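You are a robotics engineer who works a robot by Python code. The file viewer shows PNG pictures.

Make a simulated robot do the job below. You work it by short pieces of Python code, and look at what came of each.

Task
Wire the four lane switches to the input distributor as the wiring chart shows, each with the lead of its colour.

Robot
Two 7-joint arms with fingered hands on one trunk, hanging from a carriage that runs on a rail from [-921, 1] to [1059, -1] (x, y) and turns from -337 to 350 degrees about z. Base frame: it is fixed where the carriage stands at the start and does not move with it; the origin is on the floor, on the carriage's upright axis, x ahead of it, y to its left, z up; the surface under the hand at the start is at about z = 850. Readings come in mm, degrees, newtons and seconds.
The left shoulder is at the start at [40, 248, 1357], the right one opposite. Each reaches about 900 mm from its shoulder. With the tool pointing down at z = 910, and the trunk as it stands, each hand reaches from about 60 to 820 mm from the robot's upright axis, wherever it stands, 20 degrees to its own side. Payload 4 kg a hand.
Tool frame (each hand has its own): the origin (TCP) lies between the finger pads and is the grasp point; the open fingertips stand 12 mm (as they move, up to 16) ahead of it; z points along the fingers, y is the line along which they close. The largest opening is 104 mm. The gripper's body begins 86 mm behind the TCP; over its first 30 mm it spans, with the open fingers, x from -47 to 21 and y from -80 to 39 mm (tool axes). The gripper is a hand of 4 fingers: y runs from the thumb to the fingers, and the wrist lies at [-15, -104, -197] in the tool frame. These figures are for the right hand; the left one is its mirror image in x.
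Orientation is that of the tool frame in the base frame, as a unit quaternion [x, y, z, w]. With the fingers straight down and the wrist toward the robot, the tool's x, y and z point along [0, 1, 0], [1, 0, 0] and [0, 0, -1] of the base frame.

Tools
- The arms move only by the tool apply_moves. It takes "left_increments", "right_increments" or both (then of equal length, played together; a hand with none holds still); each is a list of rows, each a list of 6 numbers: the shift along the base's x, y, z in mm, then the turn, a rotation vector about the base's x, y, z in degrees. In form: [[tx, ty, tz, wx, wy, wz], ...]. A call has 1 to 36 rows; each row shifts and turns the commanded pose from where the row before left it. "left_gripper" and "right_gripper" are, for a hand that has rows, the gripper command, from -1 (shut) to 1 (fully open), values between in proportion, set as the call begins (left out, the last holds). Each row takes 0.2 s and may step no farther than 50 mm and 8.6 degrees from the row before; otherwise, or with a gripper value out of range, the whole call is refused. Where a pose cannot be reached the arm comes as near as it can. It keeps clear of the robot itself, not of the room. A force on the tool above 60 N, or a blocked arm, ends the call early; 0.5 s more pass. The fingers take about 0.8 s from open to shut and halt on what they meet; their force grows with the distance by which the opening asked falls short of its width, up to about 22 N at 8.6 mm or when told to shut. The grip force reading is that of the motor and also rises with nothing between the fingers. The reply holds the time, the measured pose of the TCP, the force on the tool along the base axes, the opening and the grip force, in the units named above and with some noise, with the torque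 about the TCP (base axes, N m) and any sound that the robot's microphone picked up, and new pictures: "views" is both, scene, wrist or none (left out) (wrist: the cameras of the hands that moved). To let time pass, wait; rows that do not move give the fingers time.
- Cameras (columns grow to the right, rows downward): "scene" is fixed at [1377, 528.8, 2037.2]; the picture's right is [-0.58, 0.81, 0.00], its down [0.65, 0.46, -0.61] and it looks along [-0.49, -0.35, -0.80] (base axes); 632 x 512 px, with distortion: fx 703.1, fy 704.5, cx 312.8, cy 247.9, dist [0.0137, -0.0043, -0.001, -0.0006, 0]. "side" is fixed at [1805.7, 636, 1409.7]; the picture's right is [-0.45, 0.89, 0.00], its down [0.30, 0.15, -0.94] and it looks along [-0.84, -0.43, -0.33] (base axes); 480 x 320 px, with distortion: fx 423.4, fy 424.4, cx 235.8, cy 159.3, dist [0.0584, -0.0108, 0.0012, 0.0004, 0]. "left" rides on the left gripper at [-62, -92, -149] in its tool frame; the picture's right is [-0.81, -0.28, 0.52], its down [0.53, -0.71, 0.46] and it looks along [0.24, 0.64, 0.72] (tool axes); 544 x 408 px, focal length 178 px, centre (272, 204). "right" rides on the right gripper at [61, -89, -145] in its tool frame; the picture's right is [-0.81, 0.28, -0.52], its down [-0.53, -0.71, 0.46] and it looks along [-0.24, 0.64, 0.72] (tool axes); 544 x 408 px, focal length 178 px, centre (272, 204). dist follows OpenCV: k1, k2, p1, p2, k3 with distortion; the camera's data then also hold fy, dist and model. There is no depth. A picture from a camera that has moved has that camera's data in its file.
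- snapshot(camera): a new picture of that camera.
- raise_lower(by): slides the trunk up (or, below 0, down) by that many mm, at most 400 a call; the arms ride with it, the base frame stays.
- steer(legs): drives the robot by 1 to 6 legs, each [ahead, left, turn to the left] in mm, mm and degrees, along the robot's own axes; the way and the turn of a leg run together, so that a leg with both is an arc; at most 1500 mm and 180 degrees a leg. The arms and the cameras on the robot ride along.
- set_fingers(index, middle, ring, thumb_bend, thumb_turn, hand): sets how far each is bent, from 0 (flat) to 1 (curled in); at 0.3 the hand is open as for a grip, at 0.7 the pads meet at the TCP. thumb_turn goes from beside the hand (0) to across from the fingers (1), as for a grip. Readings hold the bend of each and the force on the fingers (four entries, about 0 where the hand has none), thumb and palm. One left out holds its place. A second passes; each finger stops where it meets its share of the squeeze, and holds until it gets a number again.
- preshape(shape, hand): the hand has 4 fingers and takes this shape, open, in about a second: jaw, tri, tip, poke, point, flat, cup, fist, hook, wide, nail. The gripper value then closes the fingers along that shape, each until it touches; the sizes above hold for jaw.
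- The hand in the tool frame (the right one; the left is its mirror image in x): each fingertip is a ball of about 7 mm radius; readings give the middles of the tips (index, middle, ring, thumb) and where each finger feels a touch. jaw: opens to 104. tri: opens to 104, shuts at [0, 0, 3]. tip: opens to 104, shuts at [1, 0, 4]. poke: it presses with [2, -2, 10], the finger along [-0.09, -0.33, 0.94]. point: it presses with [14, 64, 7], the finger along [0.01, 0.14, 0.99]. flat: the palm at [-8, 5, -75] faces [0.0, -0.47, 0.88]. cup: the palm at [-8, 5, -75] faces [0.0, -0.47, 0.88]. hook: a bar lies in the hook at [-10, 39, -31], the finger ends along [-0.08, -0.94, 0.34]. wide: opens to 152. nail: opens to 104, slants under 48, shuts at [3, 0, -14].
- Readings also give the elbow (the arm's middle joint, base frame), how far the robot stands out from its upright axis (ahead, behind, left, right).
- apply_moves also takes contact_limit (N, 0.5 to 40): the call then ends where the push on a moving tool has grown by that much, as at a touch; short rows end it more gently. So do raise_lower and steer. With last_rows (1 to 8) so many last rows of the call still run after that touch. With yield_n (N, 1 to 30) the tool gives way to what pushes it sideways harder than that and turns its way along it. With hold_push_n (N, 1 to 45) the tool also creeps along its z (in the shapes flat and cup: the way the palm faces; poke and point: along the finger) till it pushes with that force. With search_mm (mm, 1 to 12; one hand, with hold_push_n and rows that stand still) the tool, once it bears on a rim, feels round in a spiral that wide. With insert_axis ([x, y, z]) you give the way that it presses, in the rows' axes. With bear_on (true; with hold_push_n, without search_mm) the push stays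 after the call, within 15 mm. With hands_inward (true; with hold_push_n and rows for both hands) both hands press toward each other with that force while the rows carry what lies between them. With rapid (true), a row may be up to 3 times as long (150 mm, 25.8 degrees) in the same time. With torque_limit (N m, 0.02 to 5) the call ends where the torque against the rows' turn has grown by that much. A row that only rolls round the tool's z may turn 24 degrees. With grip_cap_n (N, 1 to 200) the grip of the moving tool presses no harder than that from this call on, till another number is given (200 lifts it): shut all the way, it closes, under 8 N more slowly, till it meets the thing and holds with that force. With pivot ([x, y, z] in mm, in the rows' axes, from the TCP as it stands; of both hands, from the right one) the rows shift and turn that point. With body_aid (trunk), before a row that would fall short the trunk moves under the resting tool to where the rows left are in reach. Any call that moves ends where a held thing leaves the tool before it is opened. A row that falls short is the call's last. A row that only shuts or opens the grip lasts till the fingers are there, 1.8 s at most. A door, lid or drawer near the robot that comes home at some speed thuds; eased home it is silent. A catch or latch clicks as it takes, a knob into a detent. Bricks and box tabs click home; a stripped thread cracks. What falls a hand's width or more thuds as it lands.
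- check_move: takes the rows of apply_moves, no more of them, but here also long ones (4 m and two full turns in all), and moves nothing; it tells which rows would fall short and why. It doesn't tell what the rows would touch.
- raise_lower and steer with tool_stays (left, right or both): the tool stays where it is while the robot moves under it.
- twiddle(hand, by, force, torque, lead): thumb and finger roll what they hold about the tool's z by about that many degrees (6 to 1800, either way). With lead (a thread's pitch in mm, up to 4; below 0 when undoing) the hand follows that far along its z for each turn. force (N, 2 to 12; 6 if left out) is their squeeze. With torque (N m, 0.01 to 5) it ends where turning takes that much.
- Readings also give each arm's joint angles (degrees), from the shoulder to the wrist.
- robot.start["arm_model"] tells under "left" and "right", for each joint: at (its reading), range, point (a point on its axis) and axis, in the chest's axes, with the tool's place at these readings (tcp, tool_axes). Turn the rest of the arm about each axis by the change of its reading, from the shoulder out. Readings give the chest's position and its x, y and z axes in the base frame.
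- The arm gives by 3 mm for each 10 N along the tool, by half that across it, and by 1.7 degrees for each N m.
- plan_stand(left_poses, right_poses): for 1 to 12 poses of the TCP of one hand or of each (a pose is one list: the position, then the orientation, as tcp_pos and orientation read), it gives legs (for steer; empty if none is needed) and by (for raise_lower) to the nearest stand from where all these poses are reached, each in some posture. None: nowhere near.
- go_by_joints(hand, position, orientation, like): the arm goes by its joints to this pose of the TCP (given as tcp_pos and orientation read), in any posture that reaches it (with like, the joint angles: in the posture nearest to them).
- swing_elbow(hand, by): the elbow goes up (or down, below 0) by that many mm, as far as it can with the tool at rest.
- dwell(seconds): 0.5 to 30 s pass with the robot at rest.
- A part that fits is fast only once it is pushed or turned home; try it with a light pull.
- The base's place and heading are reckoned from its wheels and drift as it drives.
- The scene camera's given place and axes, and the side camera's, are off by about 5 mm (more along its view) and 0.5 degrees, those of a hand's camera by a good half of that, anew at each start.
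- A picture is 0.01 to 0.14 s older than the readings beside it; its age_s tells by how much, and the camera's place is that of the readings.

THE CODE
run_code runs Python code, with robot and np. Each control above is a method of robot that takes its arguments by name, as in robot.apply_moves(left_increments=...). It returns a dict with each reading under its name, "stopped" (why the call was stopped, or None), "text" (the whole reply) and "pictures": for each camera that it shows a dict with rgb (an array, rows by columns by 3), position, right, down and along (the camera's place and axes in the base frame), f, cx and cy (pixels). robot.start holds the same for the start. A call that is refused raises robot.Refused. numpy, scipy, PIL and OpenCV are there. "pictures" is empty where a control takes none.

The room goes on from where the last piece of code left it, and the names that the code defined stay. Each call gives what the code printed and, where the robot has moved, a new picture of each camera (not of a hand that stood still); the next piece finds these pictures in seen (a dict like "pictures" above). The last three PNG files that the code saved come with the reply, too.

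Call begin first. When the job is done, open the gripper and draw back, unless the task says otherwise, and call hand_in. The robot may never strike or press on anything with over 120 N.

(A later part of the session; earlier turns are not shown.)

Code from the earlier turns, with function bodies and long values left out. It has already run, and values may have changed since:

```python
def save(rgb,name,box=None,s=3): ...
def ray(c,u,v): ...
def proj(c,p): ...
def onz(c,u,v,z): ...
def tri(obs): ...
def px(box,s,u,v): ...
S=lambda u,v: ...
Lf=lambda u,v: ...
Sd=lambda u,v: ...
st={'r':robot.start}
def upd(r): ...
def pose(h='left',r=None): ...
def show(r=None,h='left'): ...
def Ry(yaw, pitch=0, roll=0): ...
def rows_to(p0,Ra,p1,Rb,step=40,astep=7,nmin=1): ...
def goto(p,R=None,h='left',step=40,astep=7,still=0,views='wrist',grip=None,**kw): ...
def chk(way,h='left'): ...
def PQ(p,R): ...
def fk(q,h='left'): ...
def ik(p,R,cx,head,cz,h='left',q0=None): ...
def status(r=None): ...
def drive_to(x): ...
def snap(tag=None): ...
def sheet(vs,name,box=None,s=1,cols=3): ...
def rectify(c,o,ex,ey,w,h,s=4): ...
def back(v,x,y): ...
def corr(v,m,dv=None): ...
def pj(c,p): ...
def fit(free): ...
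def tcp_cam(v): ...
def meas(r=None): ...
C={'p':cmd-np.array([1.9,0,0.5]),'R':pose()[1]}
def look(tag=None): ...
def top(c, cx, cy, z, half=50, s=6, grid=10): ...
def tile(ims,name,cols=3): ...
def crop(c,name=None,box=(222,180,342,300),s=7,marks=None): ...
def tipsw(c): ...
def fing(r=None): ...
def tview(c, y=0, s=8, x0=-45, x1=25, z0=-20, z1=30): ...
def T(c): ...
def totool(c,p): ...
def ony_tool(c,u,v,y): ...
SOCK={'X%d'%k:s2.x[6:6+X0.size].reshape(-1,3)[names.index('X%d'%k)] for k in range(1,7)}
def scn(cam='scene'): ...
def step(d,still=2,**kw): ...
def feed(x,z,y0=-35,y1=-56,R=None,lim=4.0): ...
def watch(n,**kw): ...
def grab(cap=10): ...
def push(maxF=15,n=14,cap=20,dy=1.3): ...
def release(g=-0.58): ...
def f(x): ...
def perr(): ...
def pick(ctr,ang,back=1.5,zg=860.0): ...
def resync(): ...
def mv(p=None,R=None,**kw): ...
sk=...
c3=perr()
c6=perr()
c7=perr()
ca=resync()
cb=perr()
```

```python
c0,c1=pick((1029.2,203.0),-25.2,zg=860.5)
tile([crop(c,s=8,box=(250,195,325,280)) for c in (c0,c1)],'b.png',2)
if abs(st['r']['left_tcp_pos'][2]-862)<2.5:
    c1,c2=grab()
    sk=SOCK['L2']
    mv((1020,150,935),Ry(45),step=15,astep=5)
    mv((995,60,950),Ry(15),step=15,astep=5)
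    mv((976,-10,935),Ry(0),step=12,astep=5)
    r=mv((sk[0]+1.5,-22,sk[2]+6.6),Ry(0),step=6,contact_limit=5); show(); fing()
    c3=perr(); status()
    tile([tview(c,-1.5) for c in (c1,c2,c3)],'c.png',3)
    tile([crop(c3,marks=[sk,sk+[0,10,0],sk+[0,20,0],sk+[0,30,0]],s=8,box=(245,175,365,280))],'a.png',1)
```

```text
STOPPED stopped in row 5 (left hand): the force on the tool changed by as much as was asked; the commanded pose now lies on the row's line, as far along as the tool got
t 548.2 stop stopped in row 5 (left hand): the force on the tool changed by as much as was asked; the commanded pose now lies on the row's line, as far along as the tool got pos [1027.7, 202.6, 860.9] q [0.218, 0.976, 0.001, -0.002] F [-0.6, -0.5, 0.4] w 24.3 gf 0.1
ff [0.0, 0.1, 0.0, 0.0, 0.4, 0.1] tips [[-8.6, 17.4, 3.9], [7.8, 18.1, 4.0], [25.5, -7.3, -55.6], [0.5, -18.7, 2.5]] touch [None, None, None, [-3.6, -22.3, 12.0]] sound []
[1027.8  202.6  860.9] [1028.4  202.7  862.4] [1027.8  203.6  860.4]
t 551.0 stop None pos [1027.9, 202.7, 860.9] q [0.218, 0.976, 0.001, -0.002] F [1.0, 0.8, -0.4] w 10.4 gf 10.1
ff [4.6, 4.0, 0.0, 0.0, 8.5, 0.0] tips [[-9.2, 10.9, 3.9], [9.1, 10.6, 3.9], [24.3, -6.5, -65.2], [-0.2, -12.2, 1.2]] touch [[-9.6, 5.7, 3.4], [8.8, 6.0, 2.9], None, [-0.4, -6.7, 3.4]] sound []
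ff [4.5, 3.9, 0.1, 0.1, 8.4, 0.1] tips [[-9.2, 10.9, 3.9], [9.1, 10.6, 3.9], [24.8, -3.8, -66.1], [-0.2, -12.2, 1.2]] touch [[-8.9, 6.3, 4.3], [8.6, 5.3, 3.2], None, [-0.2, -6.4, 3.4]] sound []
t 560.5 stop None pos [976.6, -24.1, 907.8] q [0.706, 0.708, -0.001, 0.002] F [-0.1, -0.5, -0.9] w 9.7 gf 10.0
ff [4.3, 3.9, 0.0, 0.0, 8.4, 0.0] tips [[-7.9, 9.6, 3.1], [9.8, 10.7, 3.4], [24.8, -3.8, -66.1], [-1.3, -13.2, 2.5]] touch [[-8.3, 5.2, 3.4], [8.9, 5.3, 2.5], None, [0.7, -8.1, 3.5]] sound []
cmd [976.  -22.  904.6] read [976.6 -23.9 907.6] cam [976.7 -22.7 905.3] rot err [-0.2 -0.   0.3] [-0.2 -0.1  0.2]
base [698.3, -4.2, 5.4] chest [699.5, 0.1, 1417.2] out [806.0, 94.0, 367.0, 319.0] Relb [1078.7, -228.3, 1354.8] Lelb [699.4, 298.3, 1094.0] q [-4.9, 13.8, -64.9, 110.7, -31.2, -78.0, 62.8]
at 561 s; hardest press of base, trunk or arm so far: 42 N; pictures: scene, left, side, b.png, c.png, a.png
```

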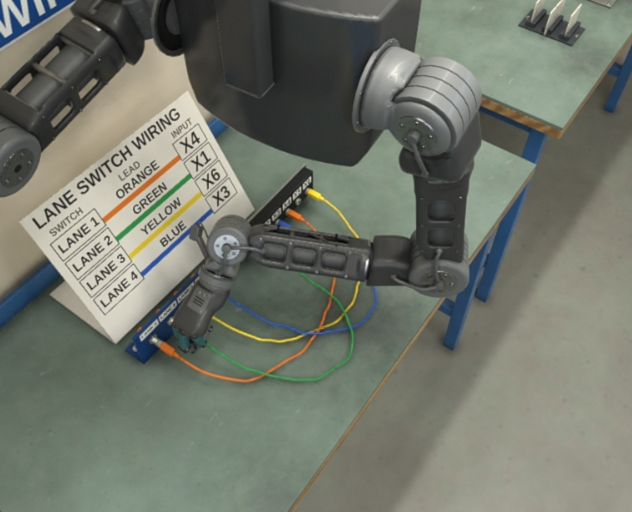

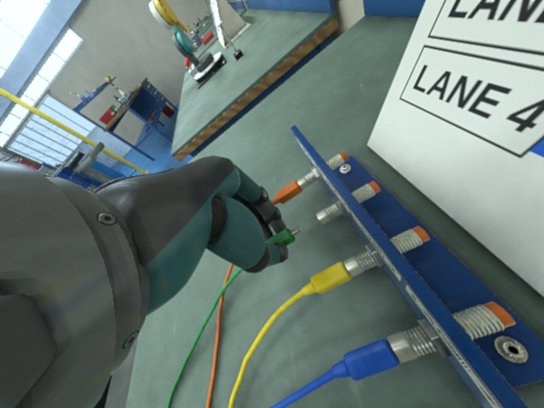

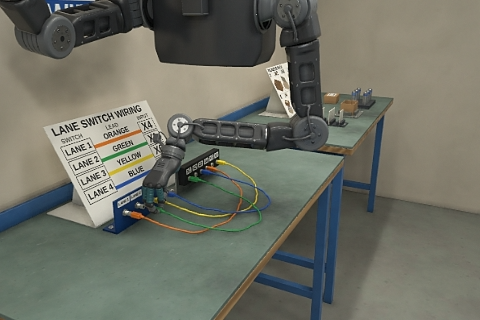

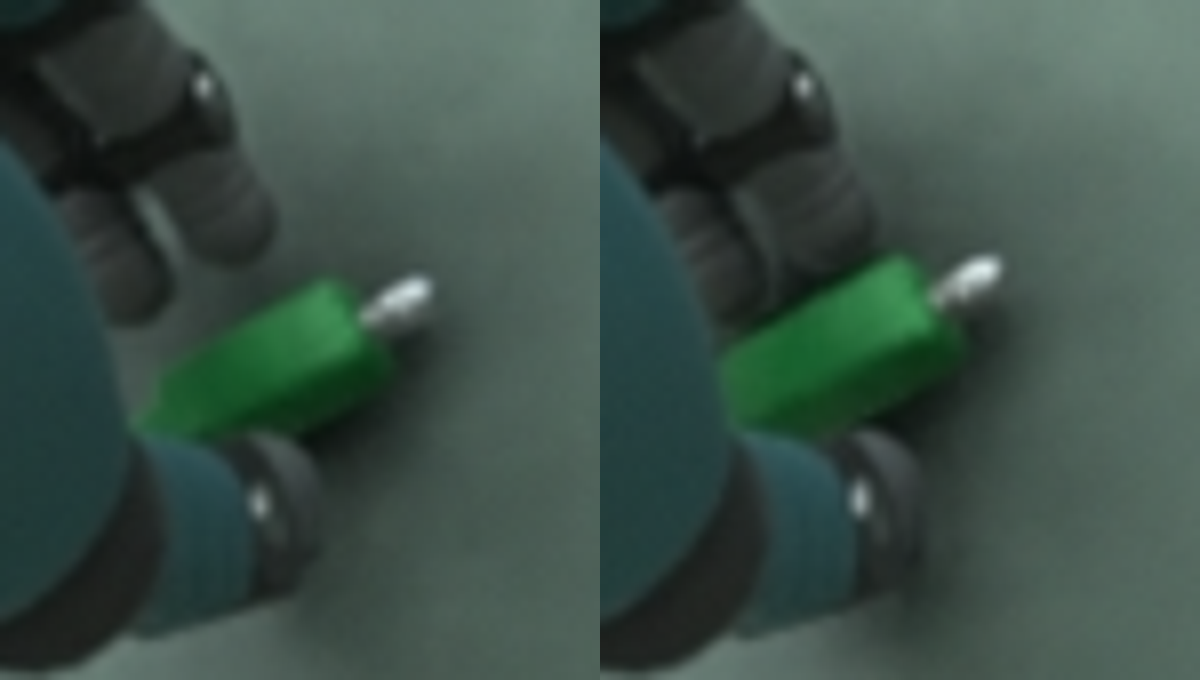

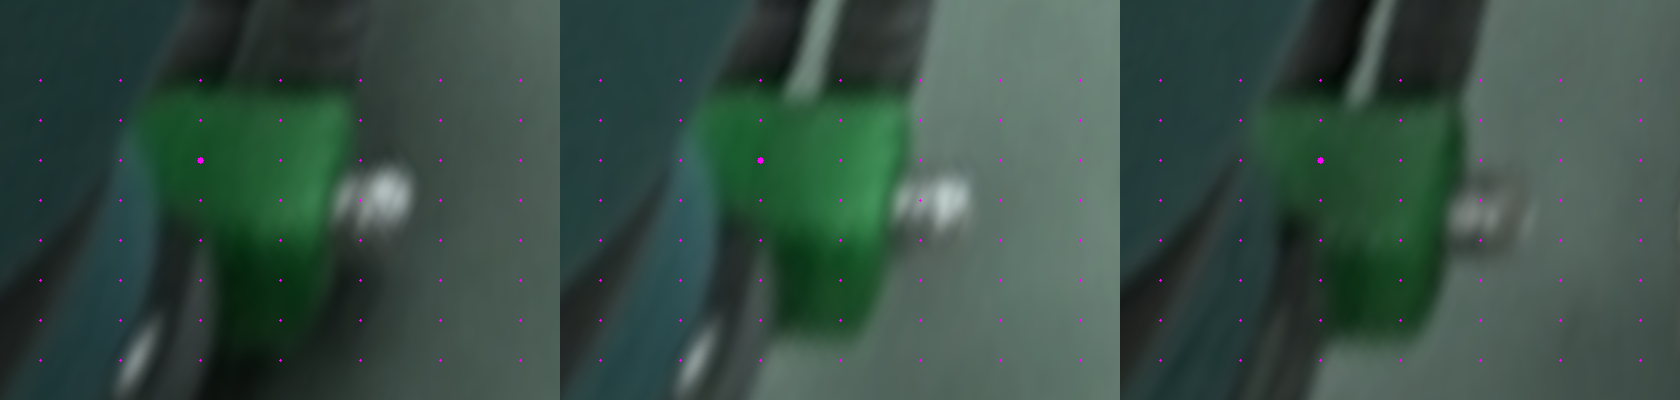

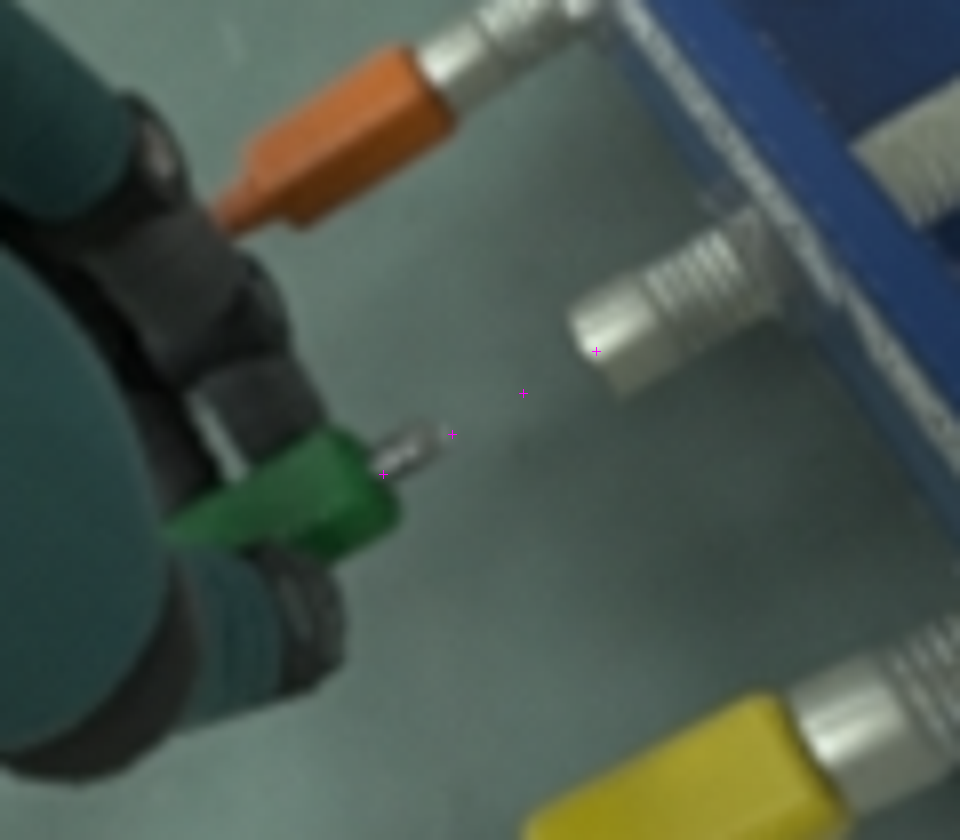

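```python
r=feed(975.6,903.3,y0=-37,y1=-58,lim=3.0)
c6=perr()
ok=False
if (c6['p'][1]+c6['pc'][1])/2<-45.2:
    ok=push(maxF=14,n=14,cap=20); print(ok)
    if ok: r=step([0,-1.0,0])
    fing()
c7=perr()
tile([crop(c,s=8,box=(255,190,335,270),marks=[sk]) for c in (c6,c7)],'a.png',2)
```

```text
STOPPED stopped in row 11 (left hand): the force on the tool changed by as much as was asked; the commanded pose now lies on the row's line, as far along as the tool got
t 564.9 stop stopped in row 11 (left hand): the force on the tool changed by as much as was asked; the commanded pose now lies on the row's line, as far along as the tool got pos [976.0, -45.7, 904.3] q [0.705, 0.709, -0.001, 0.002] F [0.6, 1.2, 0.4] w 11.9 gf 9.8
ff [4.5, 4.3, 0.0, 0.0, 8.6, 0.1] tips [[-8.3, 10.9, 2.5], [8.1, 11.1, 2.3], [24.8, -3.8, -66.1], [1.2, -12.1, 2.2]] touch [[-7.3, 5.9, 3.0], [7.5, 6.3, 2.6], None, [-0.4, -7.8, 2.0]] sound []
cmd [975.6 -45.7 903.3] read [976.  -45.7 904.3] cam [976.7 -46.1 904.5] rot err [-0.3 -0.1  0.2] [-0.2 -0.1  0.3]
pos [975.8, -45.9, 904.2] F [-0.26, 2.69, 0.2] tq [0.01, 0.0, 0.03] ff [4.3, 3.7] 8.1 []
pos [974.7, -46.6, 904.3] F [0.14, 4.2, 0.39] tq [-0.01, 0.01, -0.02] ff [4.5, 3.8] 8.1 []
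pos [976.1, -47.4, 903.1] F [0.99, 4.73, 1.07] tq [0.0, 0.04, 0.0] ff [10.4, 9.0] 18.6 []
pos [976.3, -48.8, 904.2] F [0.9, 5.57, 0.6] tq [0.0, -0.01, 0.08] ff [10.1, 9.0] 18.5 []
pos [975.7, -49.6, 903.8] F [-0.58, 6.18, 0.99] tq [-0.02, 0.01, -0.03] ff [9.9, 9.0] 19.6 []
pos [975.7, -50.1, 903.8] F [-0.07, 7.38, 0.35] tq [-0.02, 0.0, 0.03] ff [10.0, 9.2] 19.5 []
pos [974.7, -50.6, 903.3] F [0.26, 7.99, 0.93] tq [0.01, 0.01, -0.01] ff [10.1, 9.5] 19.3 []
pos [975.3, -51.4, 903.4] F [-0.29, 10.15, 1.06] tq [0.03, -0.01, -0.03] ff [9.3, 9.7] 19.6 []
pos [975.2, -51.8, 904.9] F [-0.55, 12.03, 1.44] tq [0.03, 0.0, -0.04] ff [9.2, 10.1] 20.2 []
pos [975.3, -52.1, 904.9] F [-0.61, 12.29, 1.69] tq [0.01, 0.0, -0.05] ff [9.1, 10.1] 20.1 []
pos [974.5, -55.1, 906.0] F [-0.98, 9.33, -0.09] tq [0.02, -0.02, -0.04] ff [9.9, 9.8] 19.7 ['heard: snap']
True
pos [974.6, -55.4, 906.0] F [-0.4, 9.71, 0.87] tq [0.06, -0.04, -0.04] ff [9.8, 9.8] 19.9 []
ff [9.8, 9.8, 0.0, 0.1, 19.9, 0.1] tips [[-7.0, 9.7, 2.3], [9.9, 10.7, 3.9], [24.8, -3.8, -66.1], [0.7, -12.2, 3.6]] touch [[-6.6, 4.8, 2.2], [10.3, 6.0, 2.9], None, [1.0, -6.8, 3.2]] sound []
cmd [975.6 -61.  905. ] read [974.6 -55.4 906. ] cam [975.7 -54.5 903.4] rot err [ 0.3 -0.1  0.4] [ 0.4 -0.1  0.3]
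at 574 s; hardest press of base, trunk or arm so far: 42 N; pictures: scene, left, side, a.png
```

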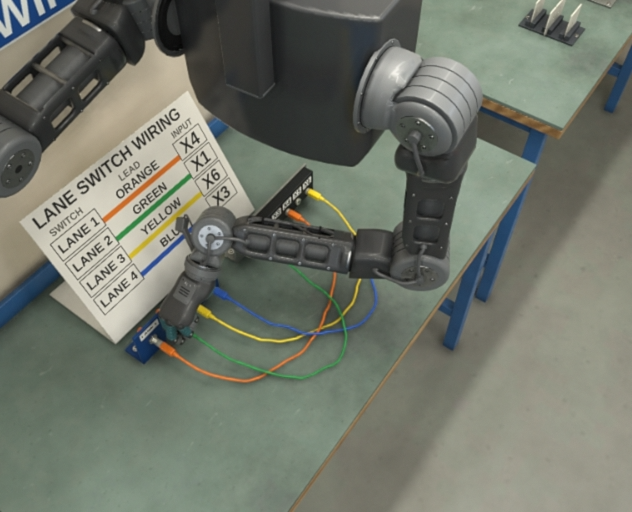

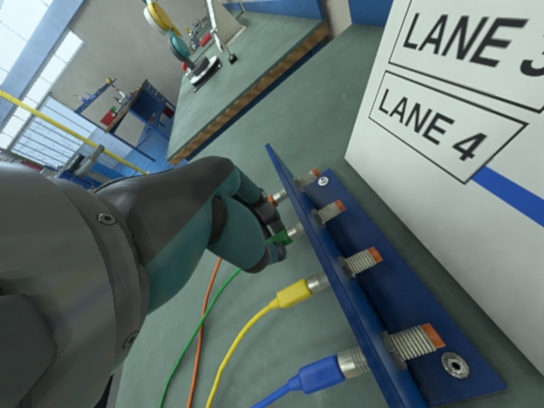

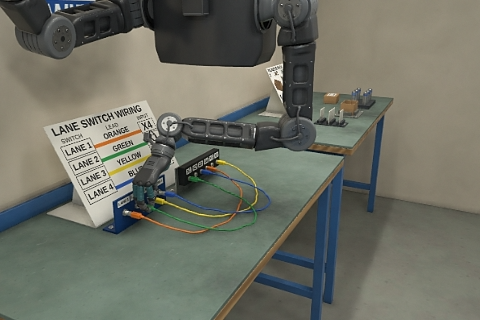

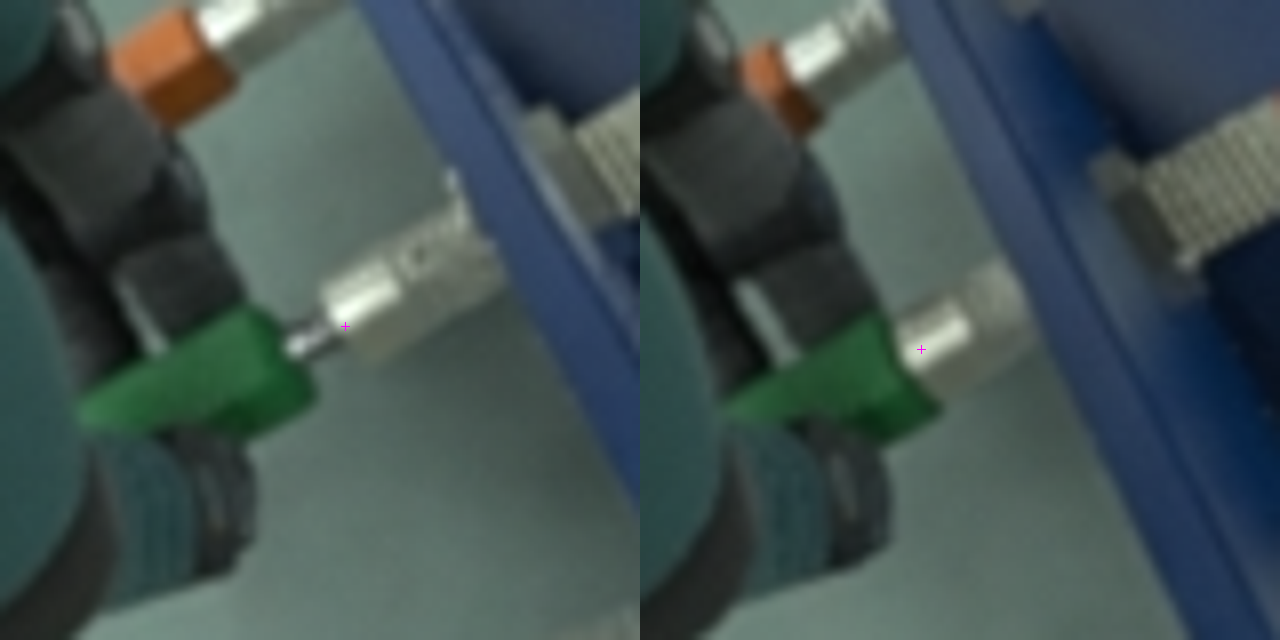

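```python
release(g=-0.56)
r=mv((1060,20,960),Ry(0)); ca=look()
r=mv((970,20,960),Ry(0)); cb=look()
r=mv((1000,60,950),Ry(-35)); cc=look()
tile([top(ca,1000,-60,898,50,7),top(cb,900,-60,898,50,7)],'a.png',2)
save(cc['rgb'],'b.png',(230,40,544,300),4)
status()
```

```text
pos [974.8, -55.6, 905.9] F [-1.41, 11.46, 2.06] tq [0.05, 0.03, 0.0] ff [9.1, 9.6] 20.2 []
pos [974.8, -55.2, 905.9] F [-1.02, 8.53, 0.57] tq [0.05, 0.01, 0.01] ff [9.2, 9.6] 19.9 []
pos [974.8, -54.6, 906.1] F [-1.0, 6.6, -0.18] tq [-0.02, 0.03, 0.02] ff [9.0, 9.6] 19.4 []
pos [975.4, -55.8, 905.9] F [0.13, 5.05, -0.39] tq [0.05, 0.01, -0.06] ff [7.4, 7.3] 14.4 []
pos [975.6, -55.5, 905.9] F [0.46, 2.94, 0.1] tq [0.01, 0.02, 0.02] ff [7.0, 6.6] 13.6 []
pos [974.7, -54.3, 905.4] F [0.39, 1.18, -0.39] tq [0.04, 0.04, -0.05] ff [7.1, 6.4] 13.3 []
pos [975.8, -53.7, 905.8] F [0.78, -0.94, -0.53] tq [0.01, -0.04, -0.02] ff [7.2, 6.2] 13.0 []
pos [975.3, -53.1, 905.2] F [0.77, -3.67, -0.88] tq [0.02, -0.01, -0.04] ff [7.2, 5.8] 12.6 []
pos [975.4, -53.6, 905.1] F [0.16, -1.1, 0.05] tq [-0.01, -0.02, -0.01] ff [7.2, 6.0] 13.0 []
pos [974.3, -51.9, 905.8] F [-0.18, -0.26, 0.1] tq [0.03, -0.02, 0.0] ff [0.1, 0.1] 0.0 []
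ff [0.1, 0.1, 0.0, 0.0, 0.0, 0.1] tips [[-9.3, 18.0, 3.8], [8.1, 18.5, 3.6], [25.2, -6.6, -54.9], [0.2, -20.0, 3.0]] touch None sound []
t 584.6 stop None pos [974.4, -47.5, 917.4] q [0.706, 0.708, -0.001, 0.002] F [0.1, 0.1, -0.2] w 22.5 gf 0.0
t 586.1 stop None pos [974.0, -32.1, 955.7] q [0.706, 0.708, -0.001, 0.002] F [0.3, -0.5, 0.0] w 22.5 gf 0.1
base [698.3, -4.1, 5.4] chest [699.5, -0.8, 1417.6] out [806.0, 94.0, 506.0, 319.0] Relb [1080.3, -227.4, 1354.0] Lelb [738.4, 434.4, 1150.8] q [4.6, 38.4, -58.7, 126.9, 5.5, -61.5, 30.0]
at 592 s; hardest press of base, trunk or arm so far: 42 N; pictures: scene, left, side, a.png, b.png
```

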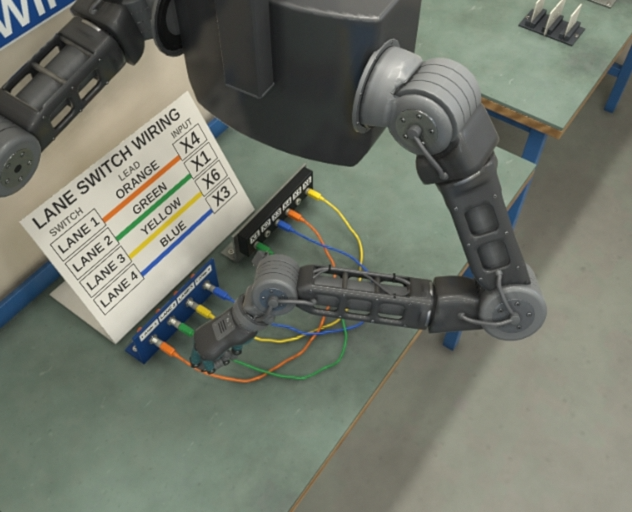

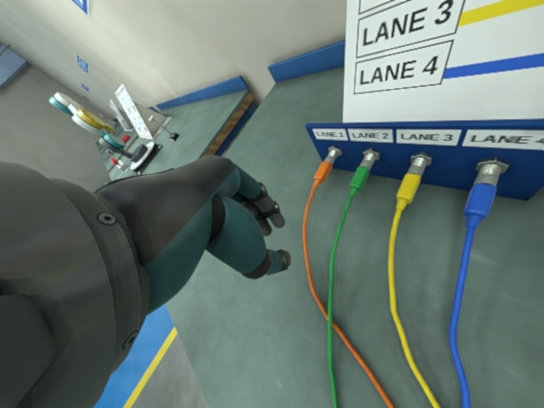

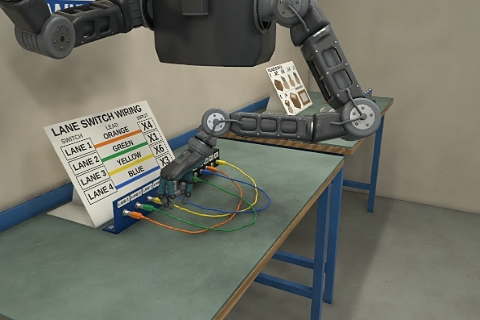

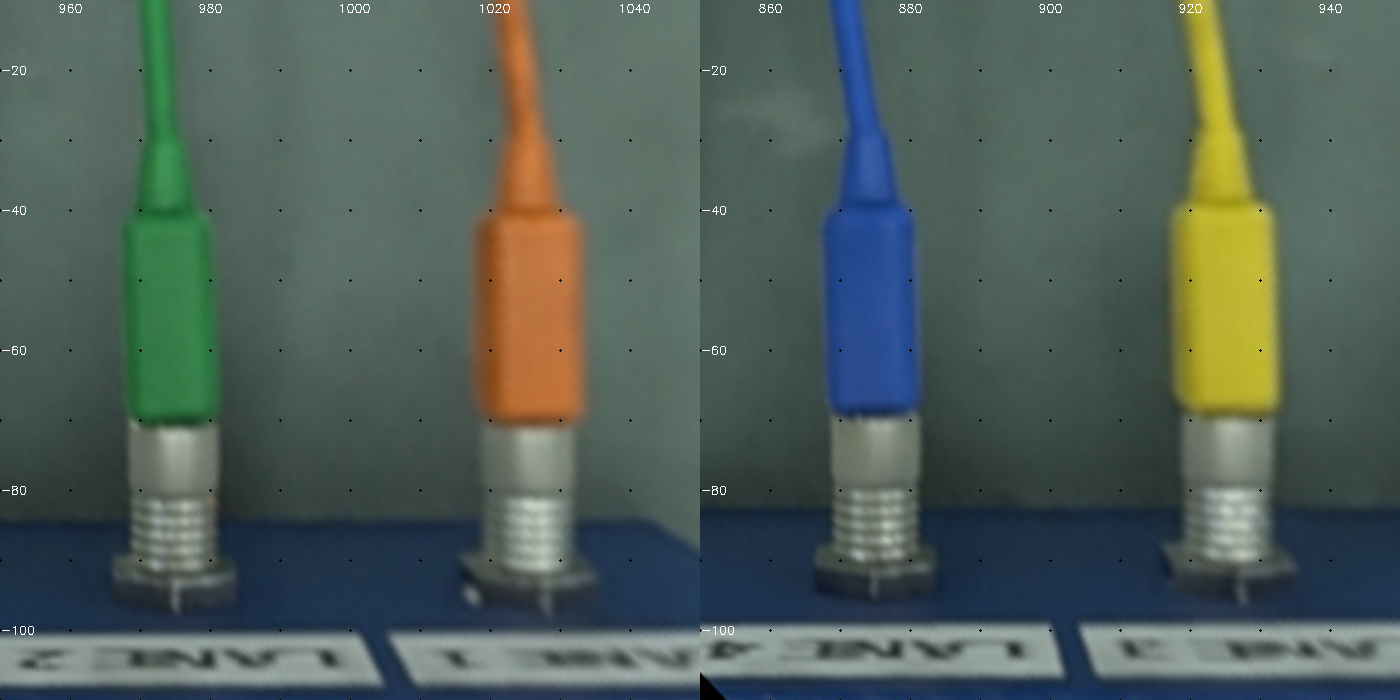

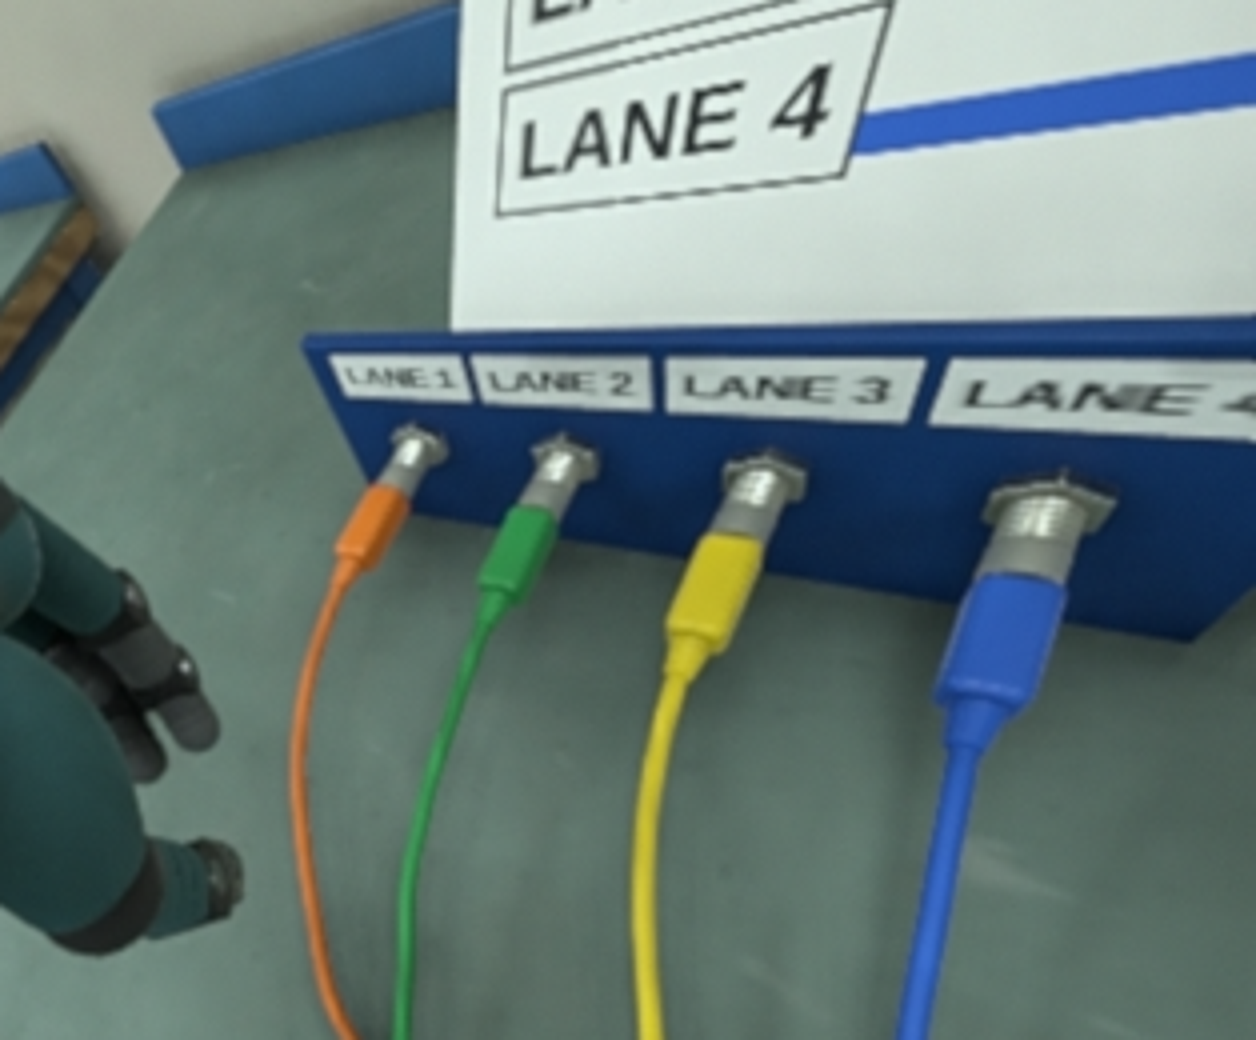

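```python
r=mv((1100,170,1060),Ry(0)); status()
r=drive_to(220); print(r['stopped']); status()
c=look(); C['p']=(c['p']+c['pc'])/2; C['R']=c['Rc']
r=mv((790,30,975),Ry(0)); ca=look()
r=mv((690,30,975),Ry(0)); cb=look()
r=mv((680,70,970),Ry(-35)); cc=look()
tile([top(ca,703,-60,899,50,7),top(cb,595,-60,899,50,7)],'a.png',2)
save(cc['rgb'],'b.png',(230,20,544,280),4)
status()
```

```text
base [698.3, -4.2, 5.4] chest [699.4, -0.8, 1418.2] out [806.0, 94.0, 512.0, 319.0] Relb [1082.6, -227.9, 1353.7] Lelb [772.4, 438.3, 1158.1] q [10.2, 37.9, -39.4, 133.1, 10.2, -85.8, 47.8]
None
base [225.9, 3.2, 5.2] chest [227.3, 0.4, 1417.9] out [806.0, 94.0, 511.0, 319.0] Relb [607.5, -228.1, 1354.3] Lelb [299.9, 438.3, 1156.3] q [10.2, 37.7, -39.5, 133.1, 9.7, -86.1, 48.1]
base [225.5, 3.2, 5.2] chest [226.9, 0.3, 1417.6] out [806.0, 94.0, 467.0, 319.0] Relb [607.5, -231.8, 1356.6] Lelb [367.1, 402.1, 1155.4] q [24.3, 30.2, -55.2, 107.6, 25.7, -60.8, 18.9]
at 604 s; hardest press of base, trunk or arm so far: 42 N; pictures: scene, right, left, side, a.png, b.png
```

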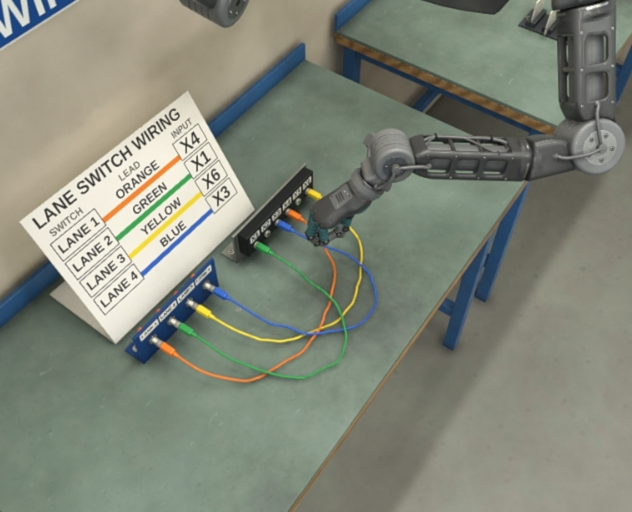

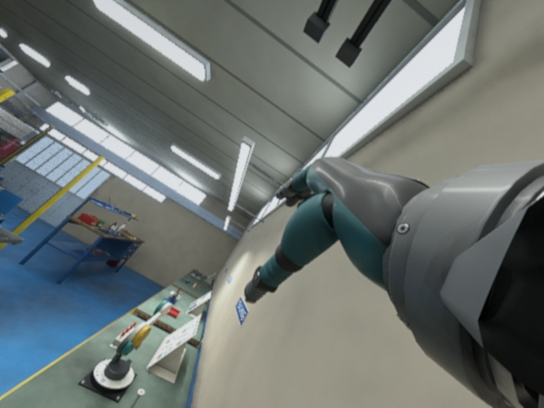

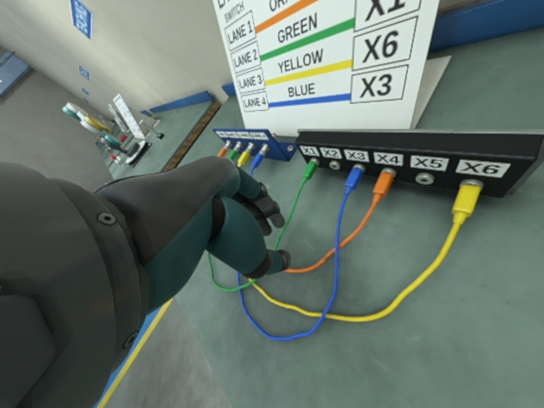

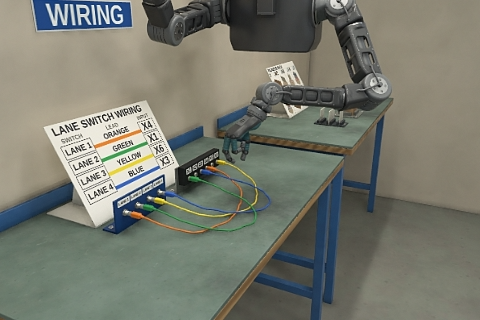

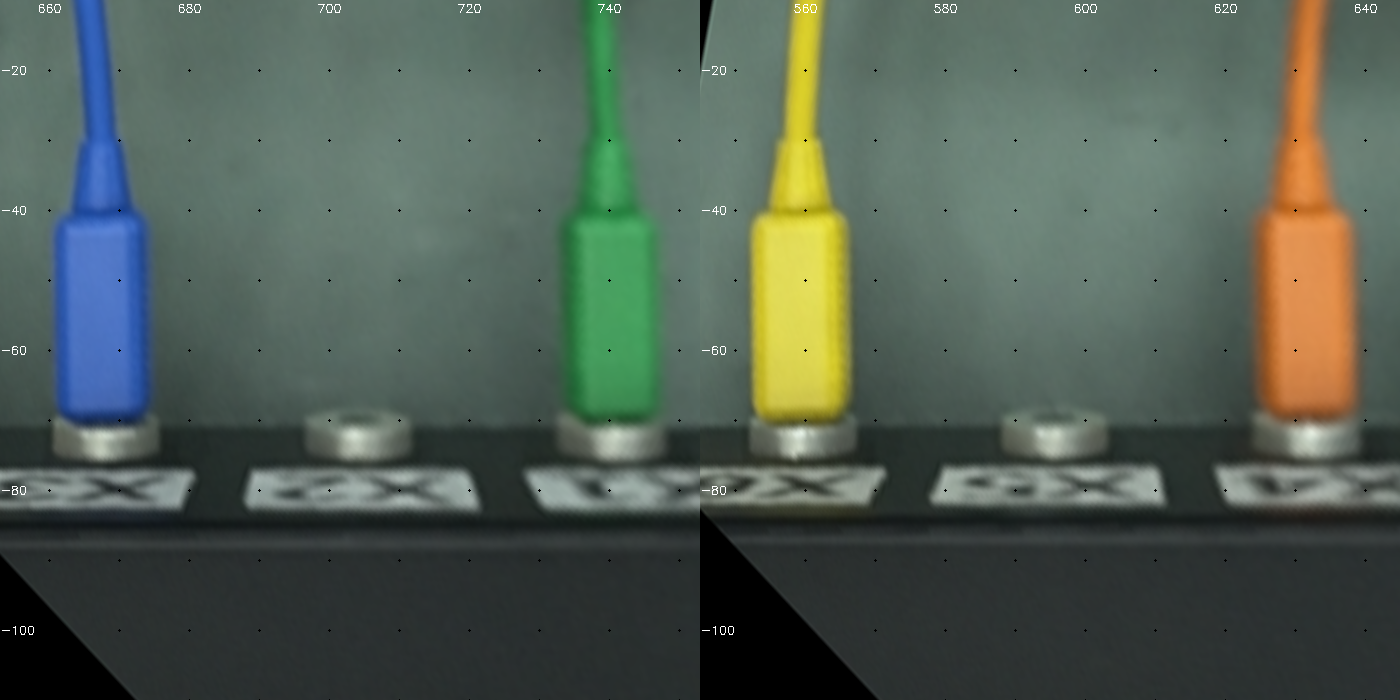

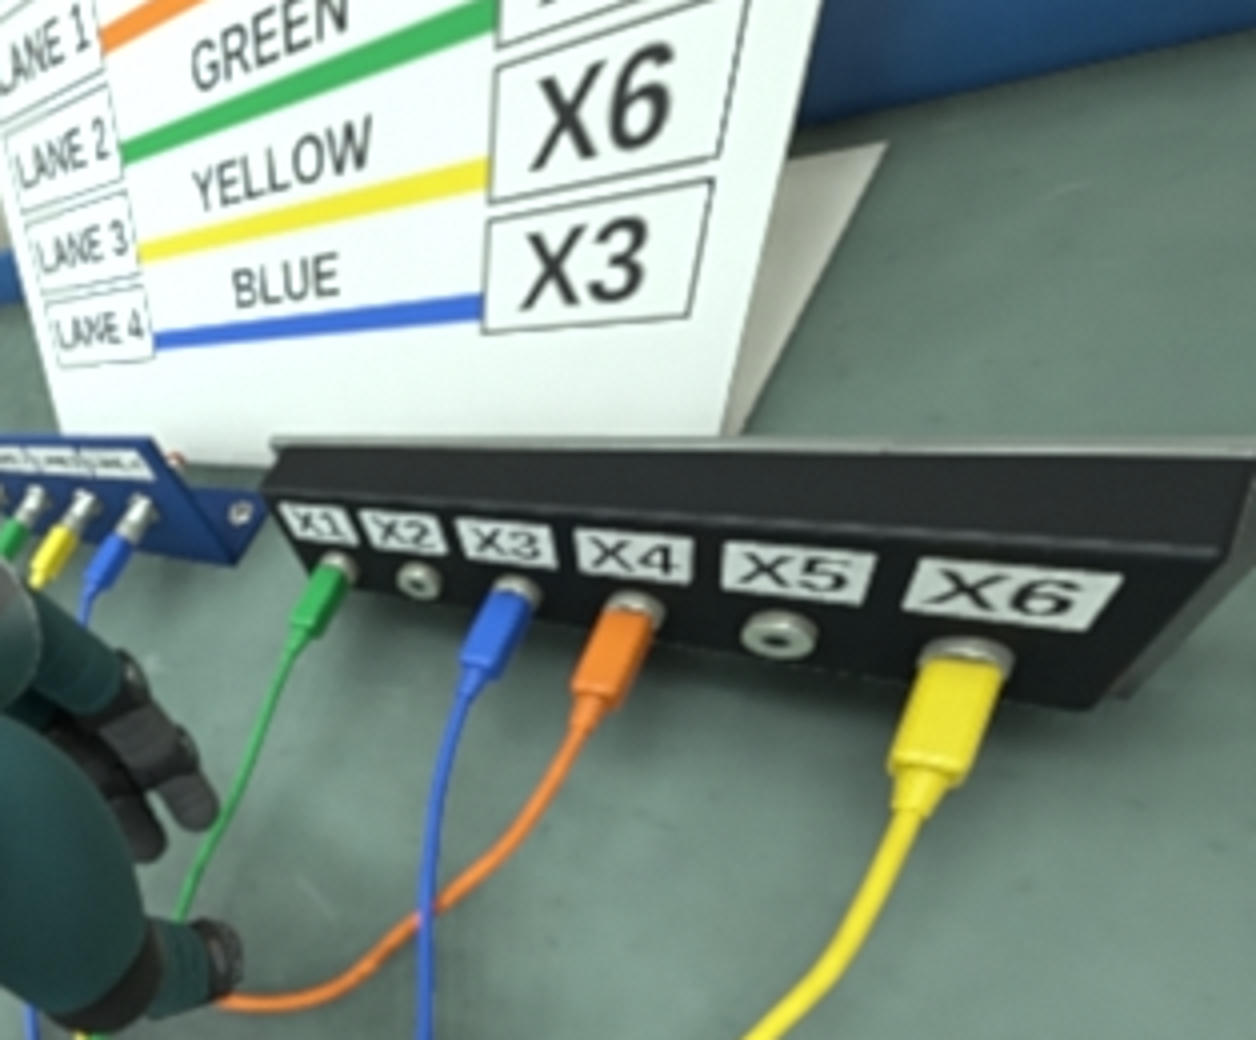

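```python
r=mv((720,200,1130),Ry(0))
r=upd(robot.preshape(shape='jaw',hand='left'))
r=mv(grip=1,still=3,grip_cap_n=200)
r=drive_to(60); print(r['stopped']); status(); show()
r=upd(robot.dwell(seconds=3))
sc=scn(); save(sc['rgb'],'a.png',(100,140,400,410),4)
```

```text
None
base [56.0, 1.3, 5.3] chest [58.4, -0.3, 1418.0] out [806.0, 94.0, 506.0, 319.0] Relb [439.9, -225.5, 1354.7] Lelb [217.4, 446.7, 1193.4] q [30.1, 36.4, -37.7, 121.2, 25.5, -89.5, 42.7]
t 609.9 stop None pos [552.7, 200.6, 1131.2] q [0.706, 0.708, 0.0, -0.002] F [-1.0, -0.5, -0.4] w 96.8 gf 0.0
at 613 s; hardest press of base, trunk or arm so far: 42 N; pictures: scene, right, left, side, a.png
```

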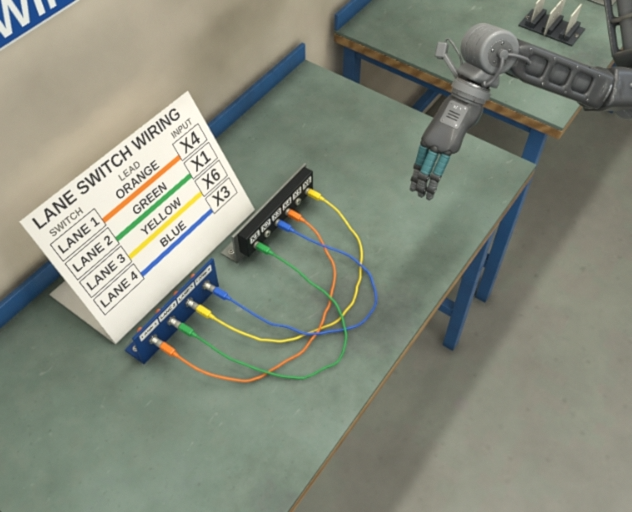

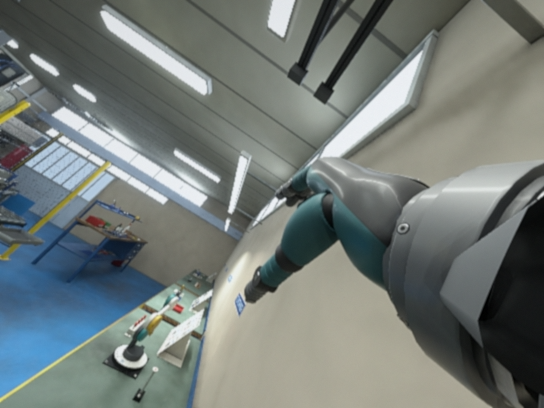

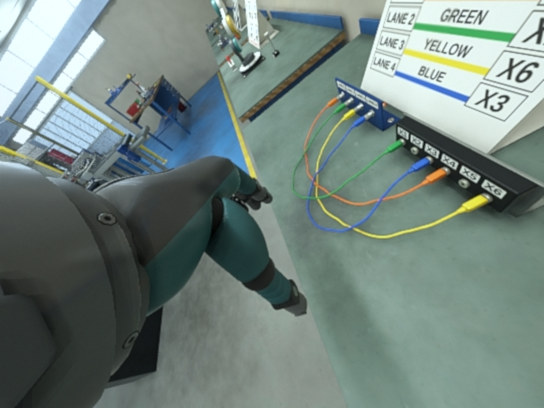

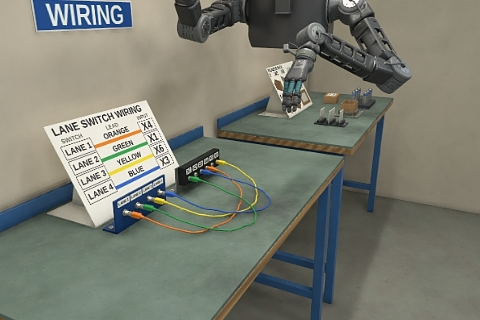

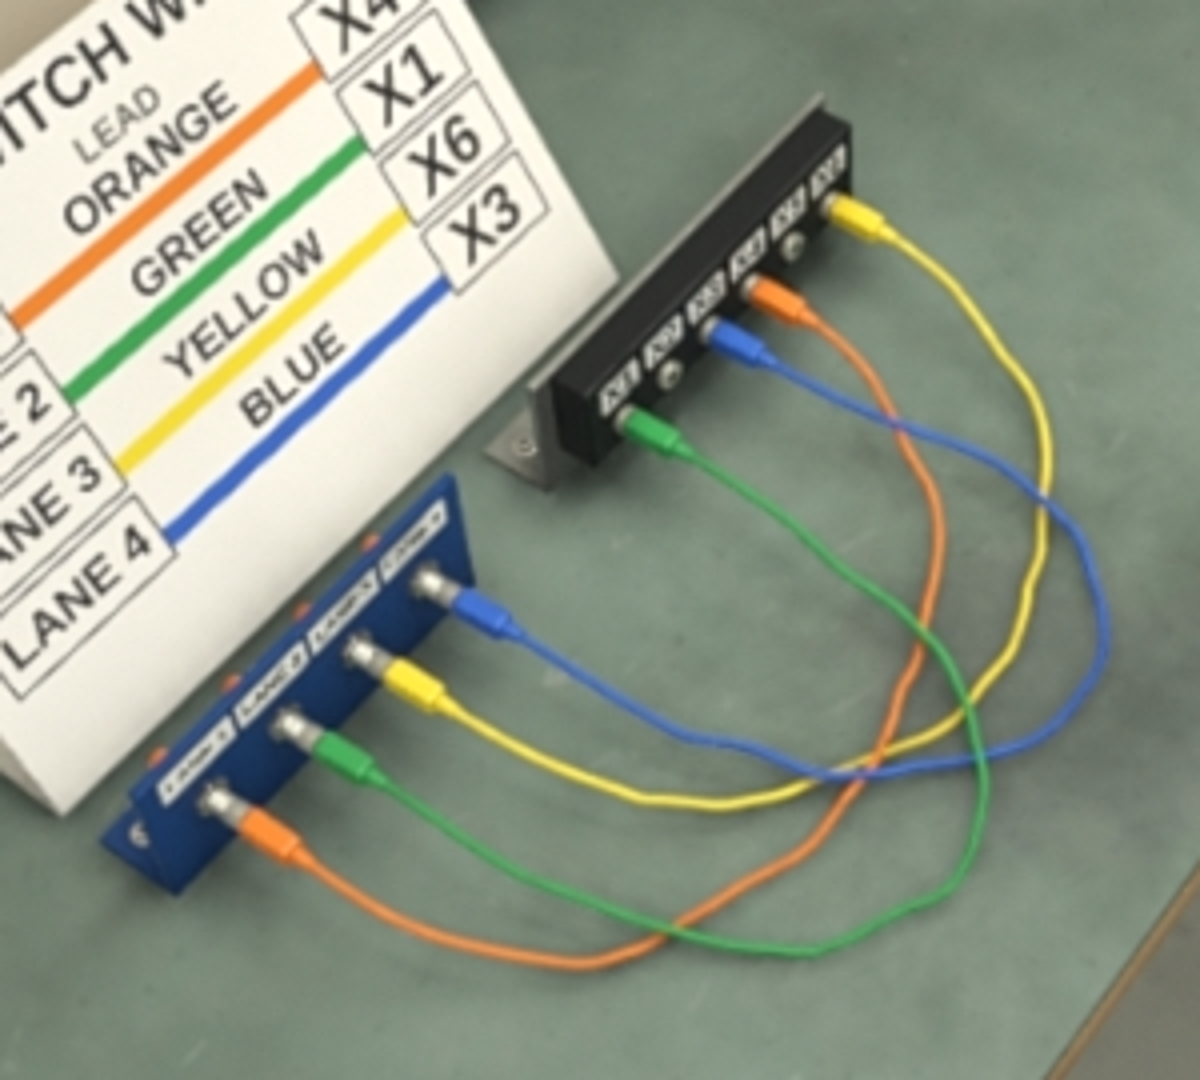

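Request:
hand_in()

```text
Handed in.
```

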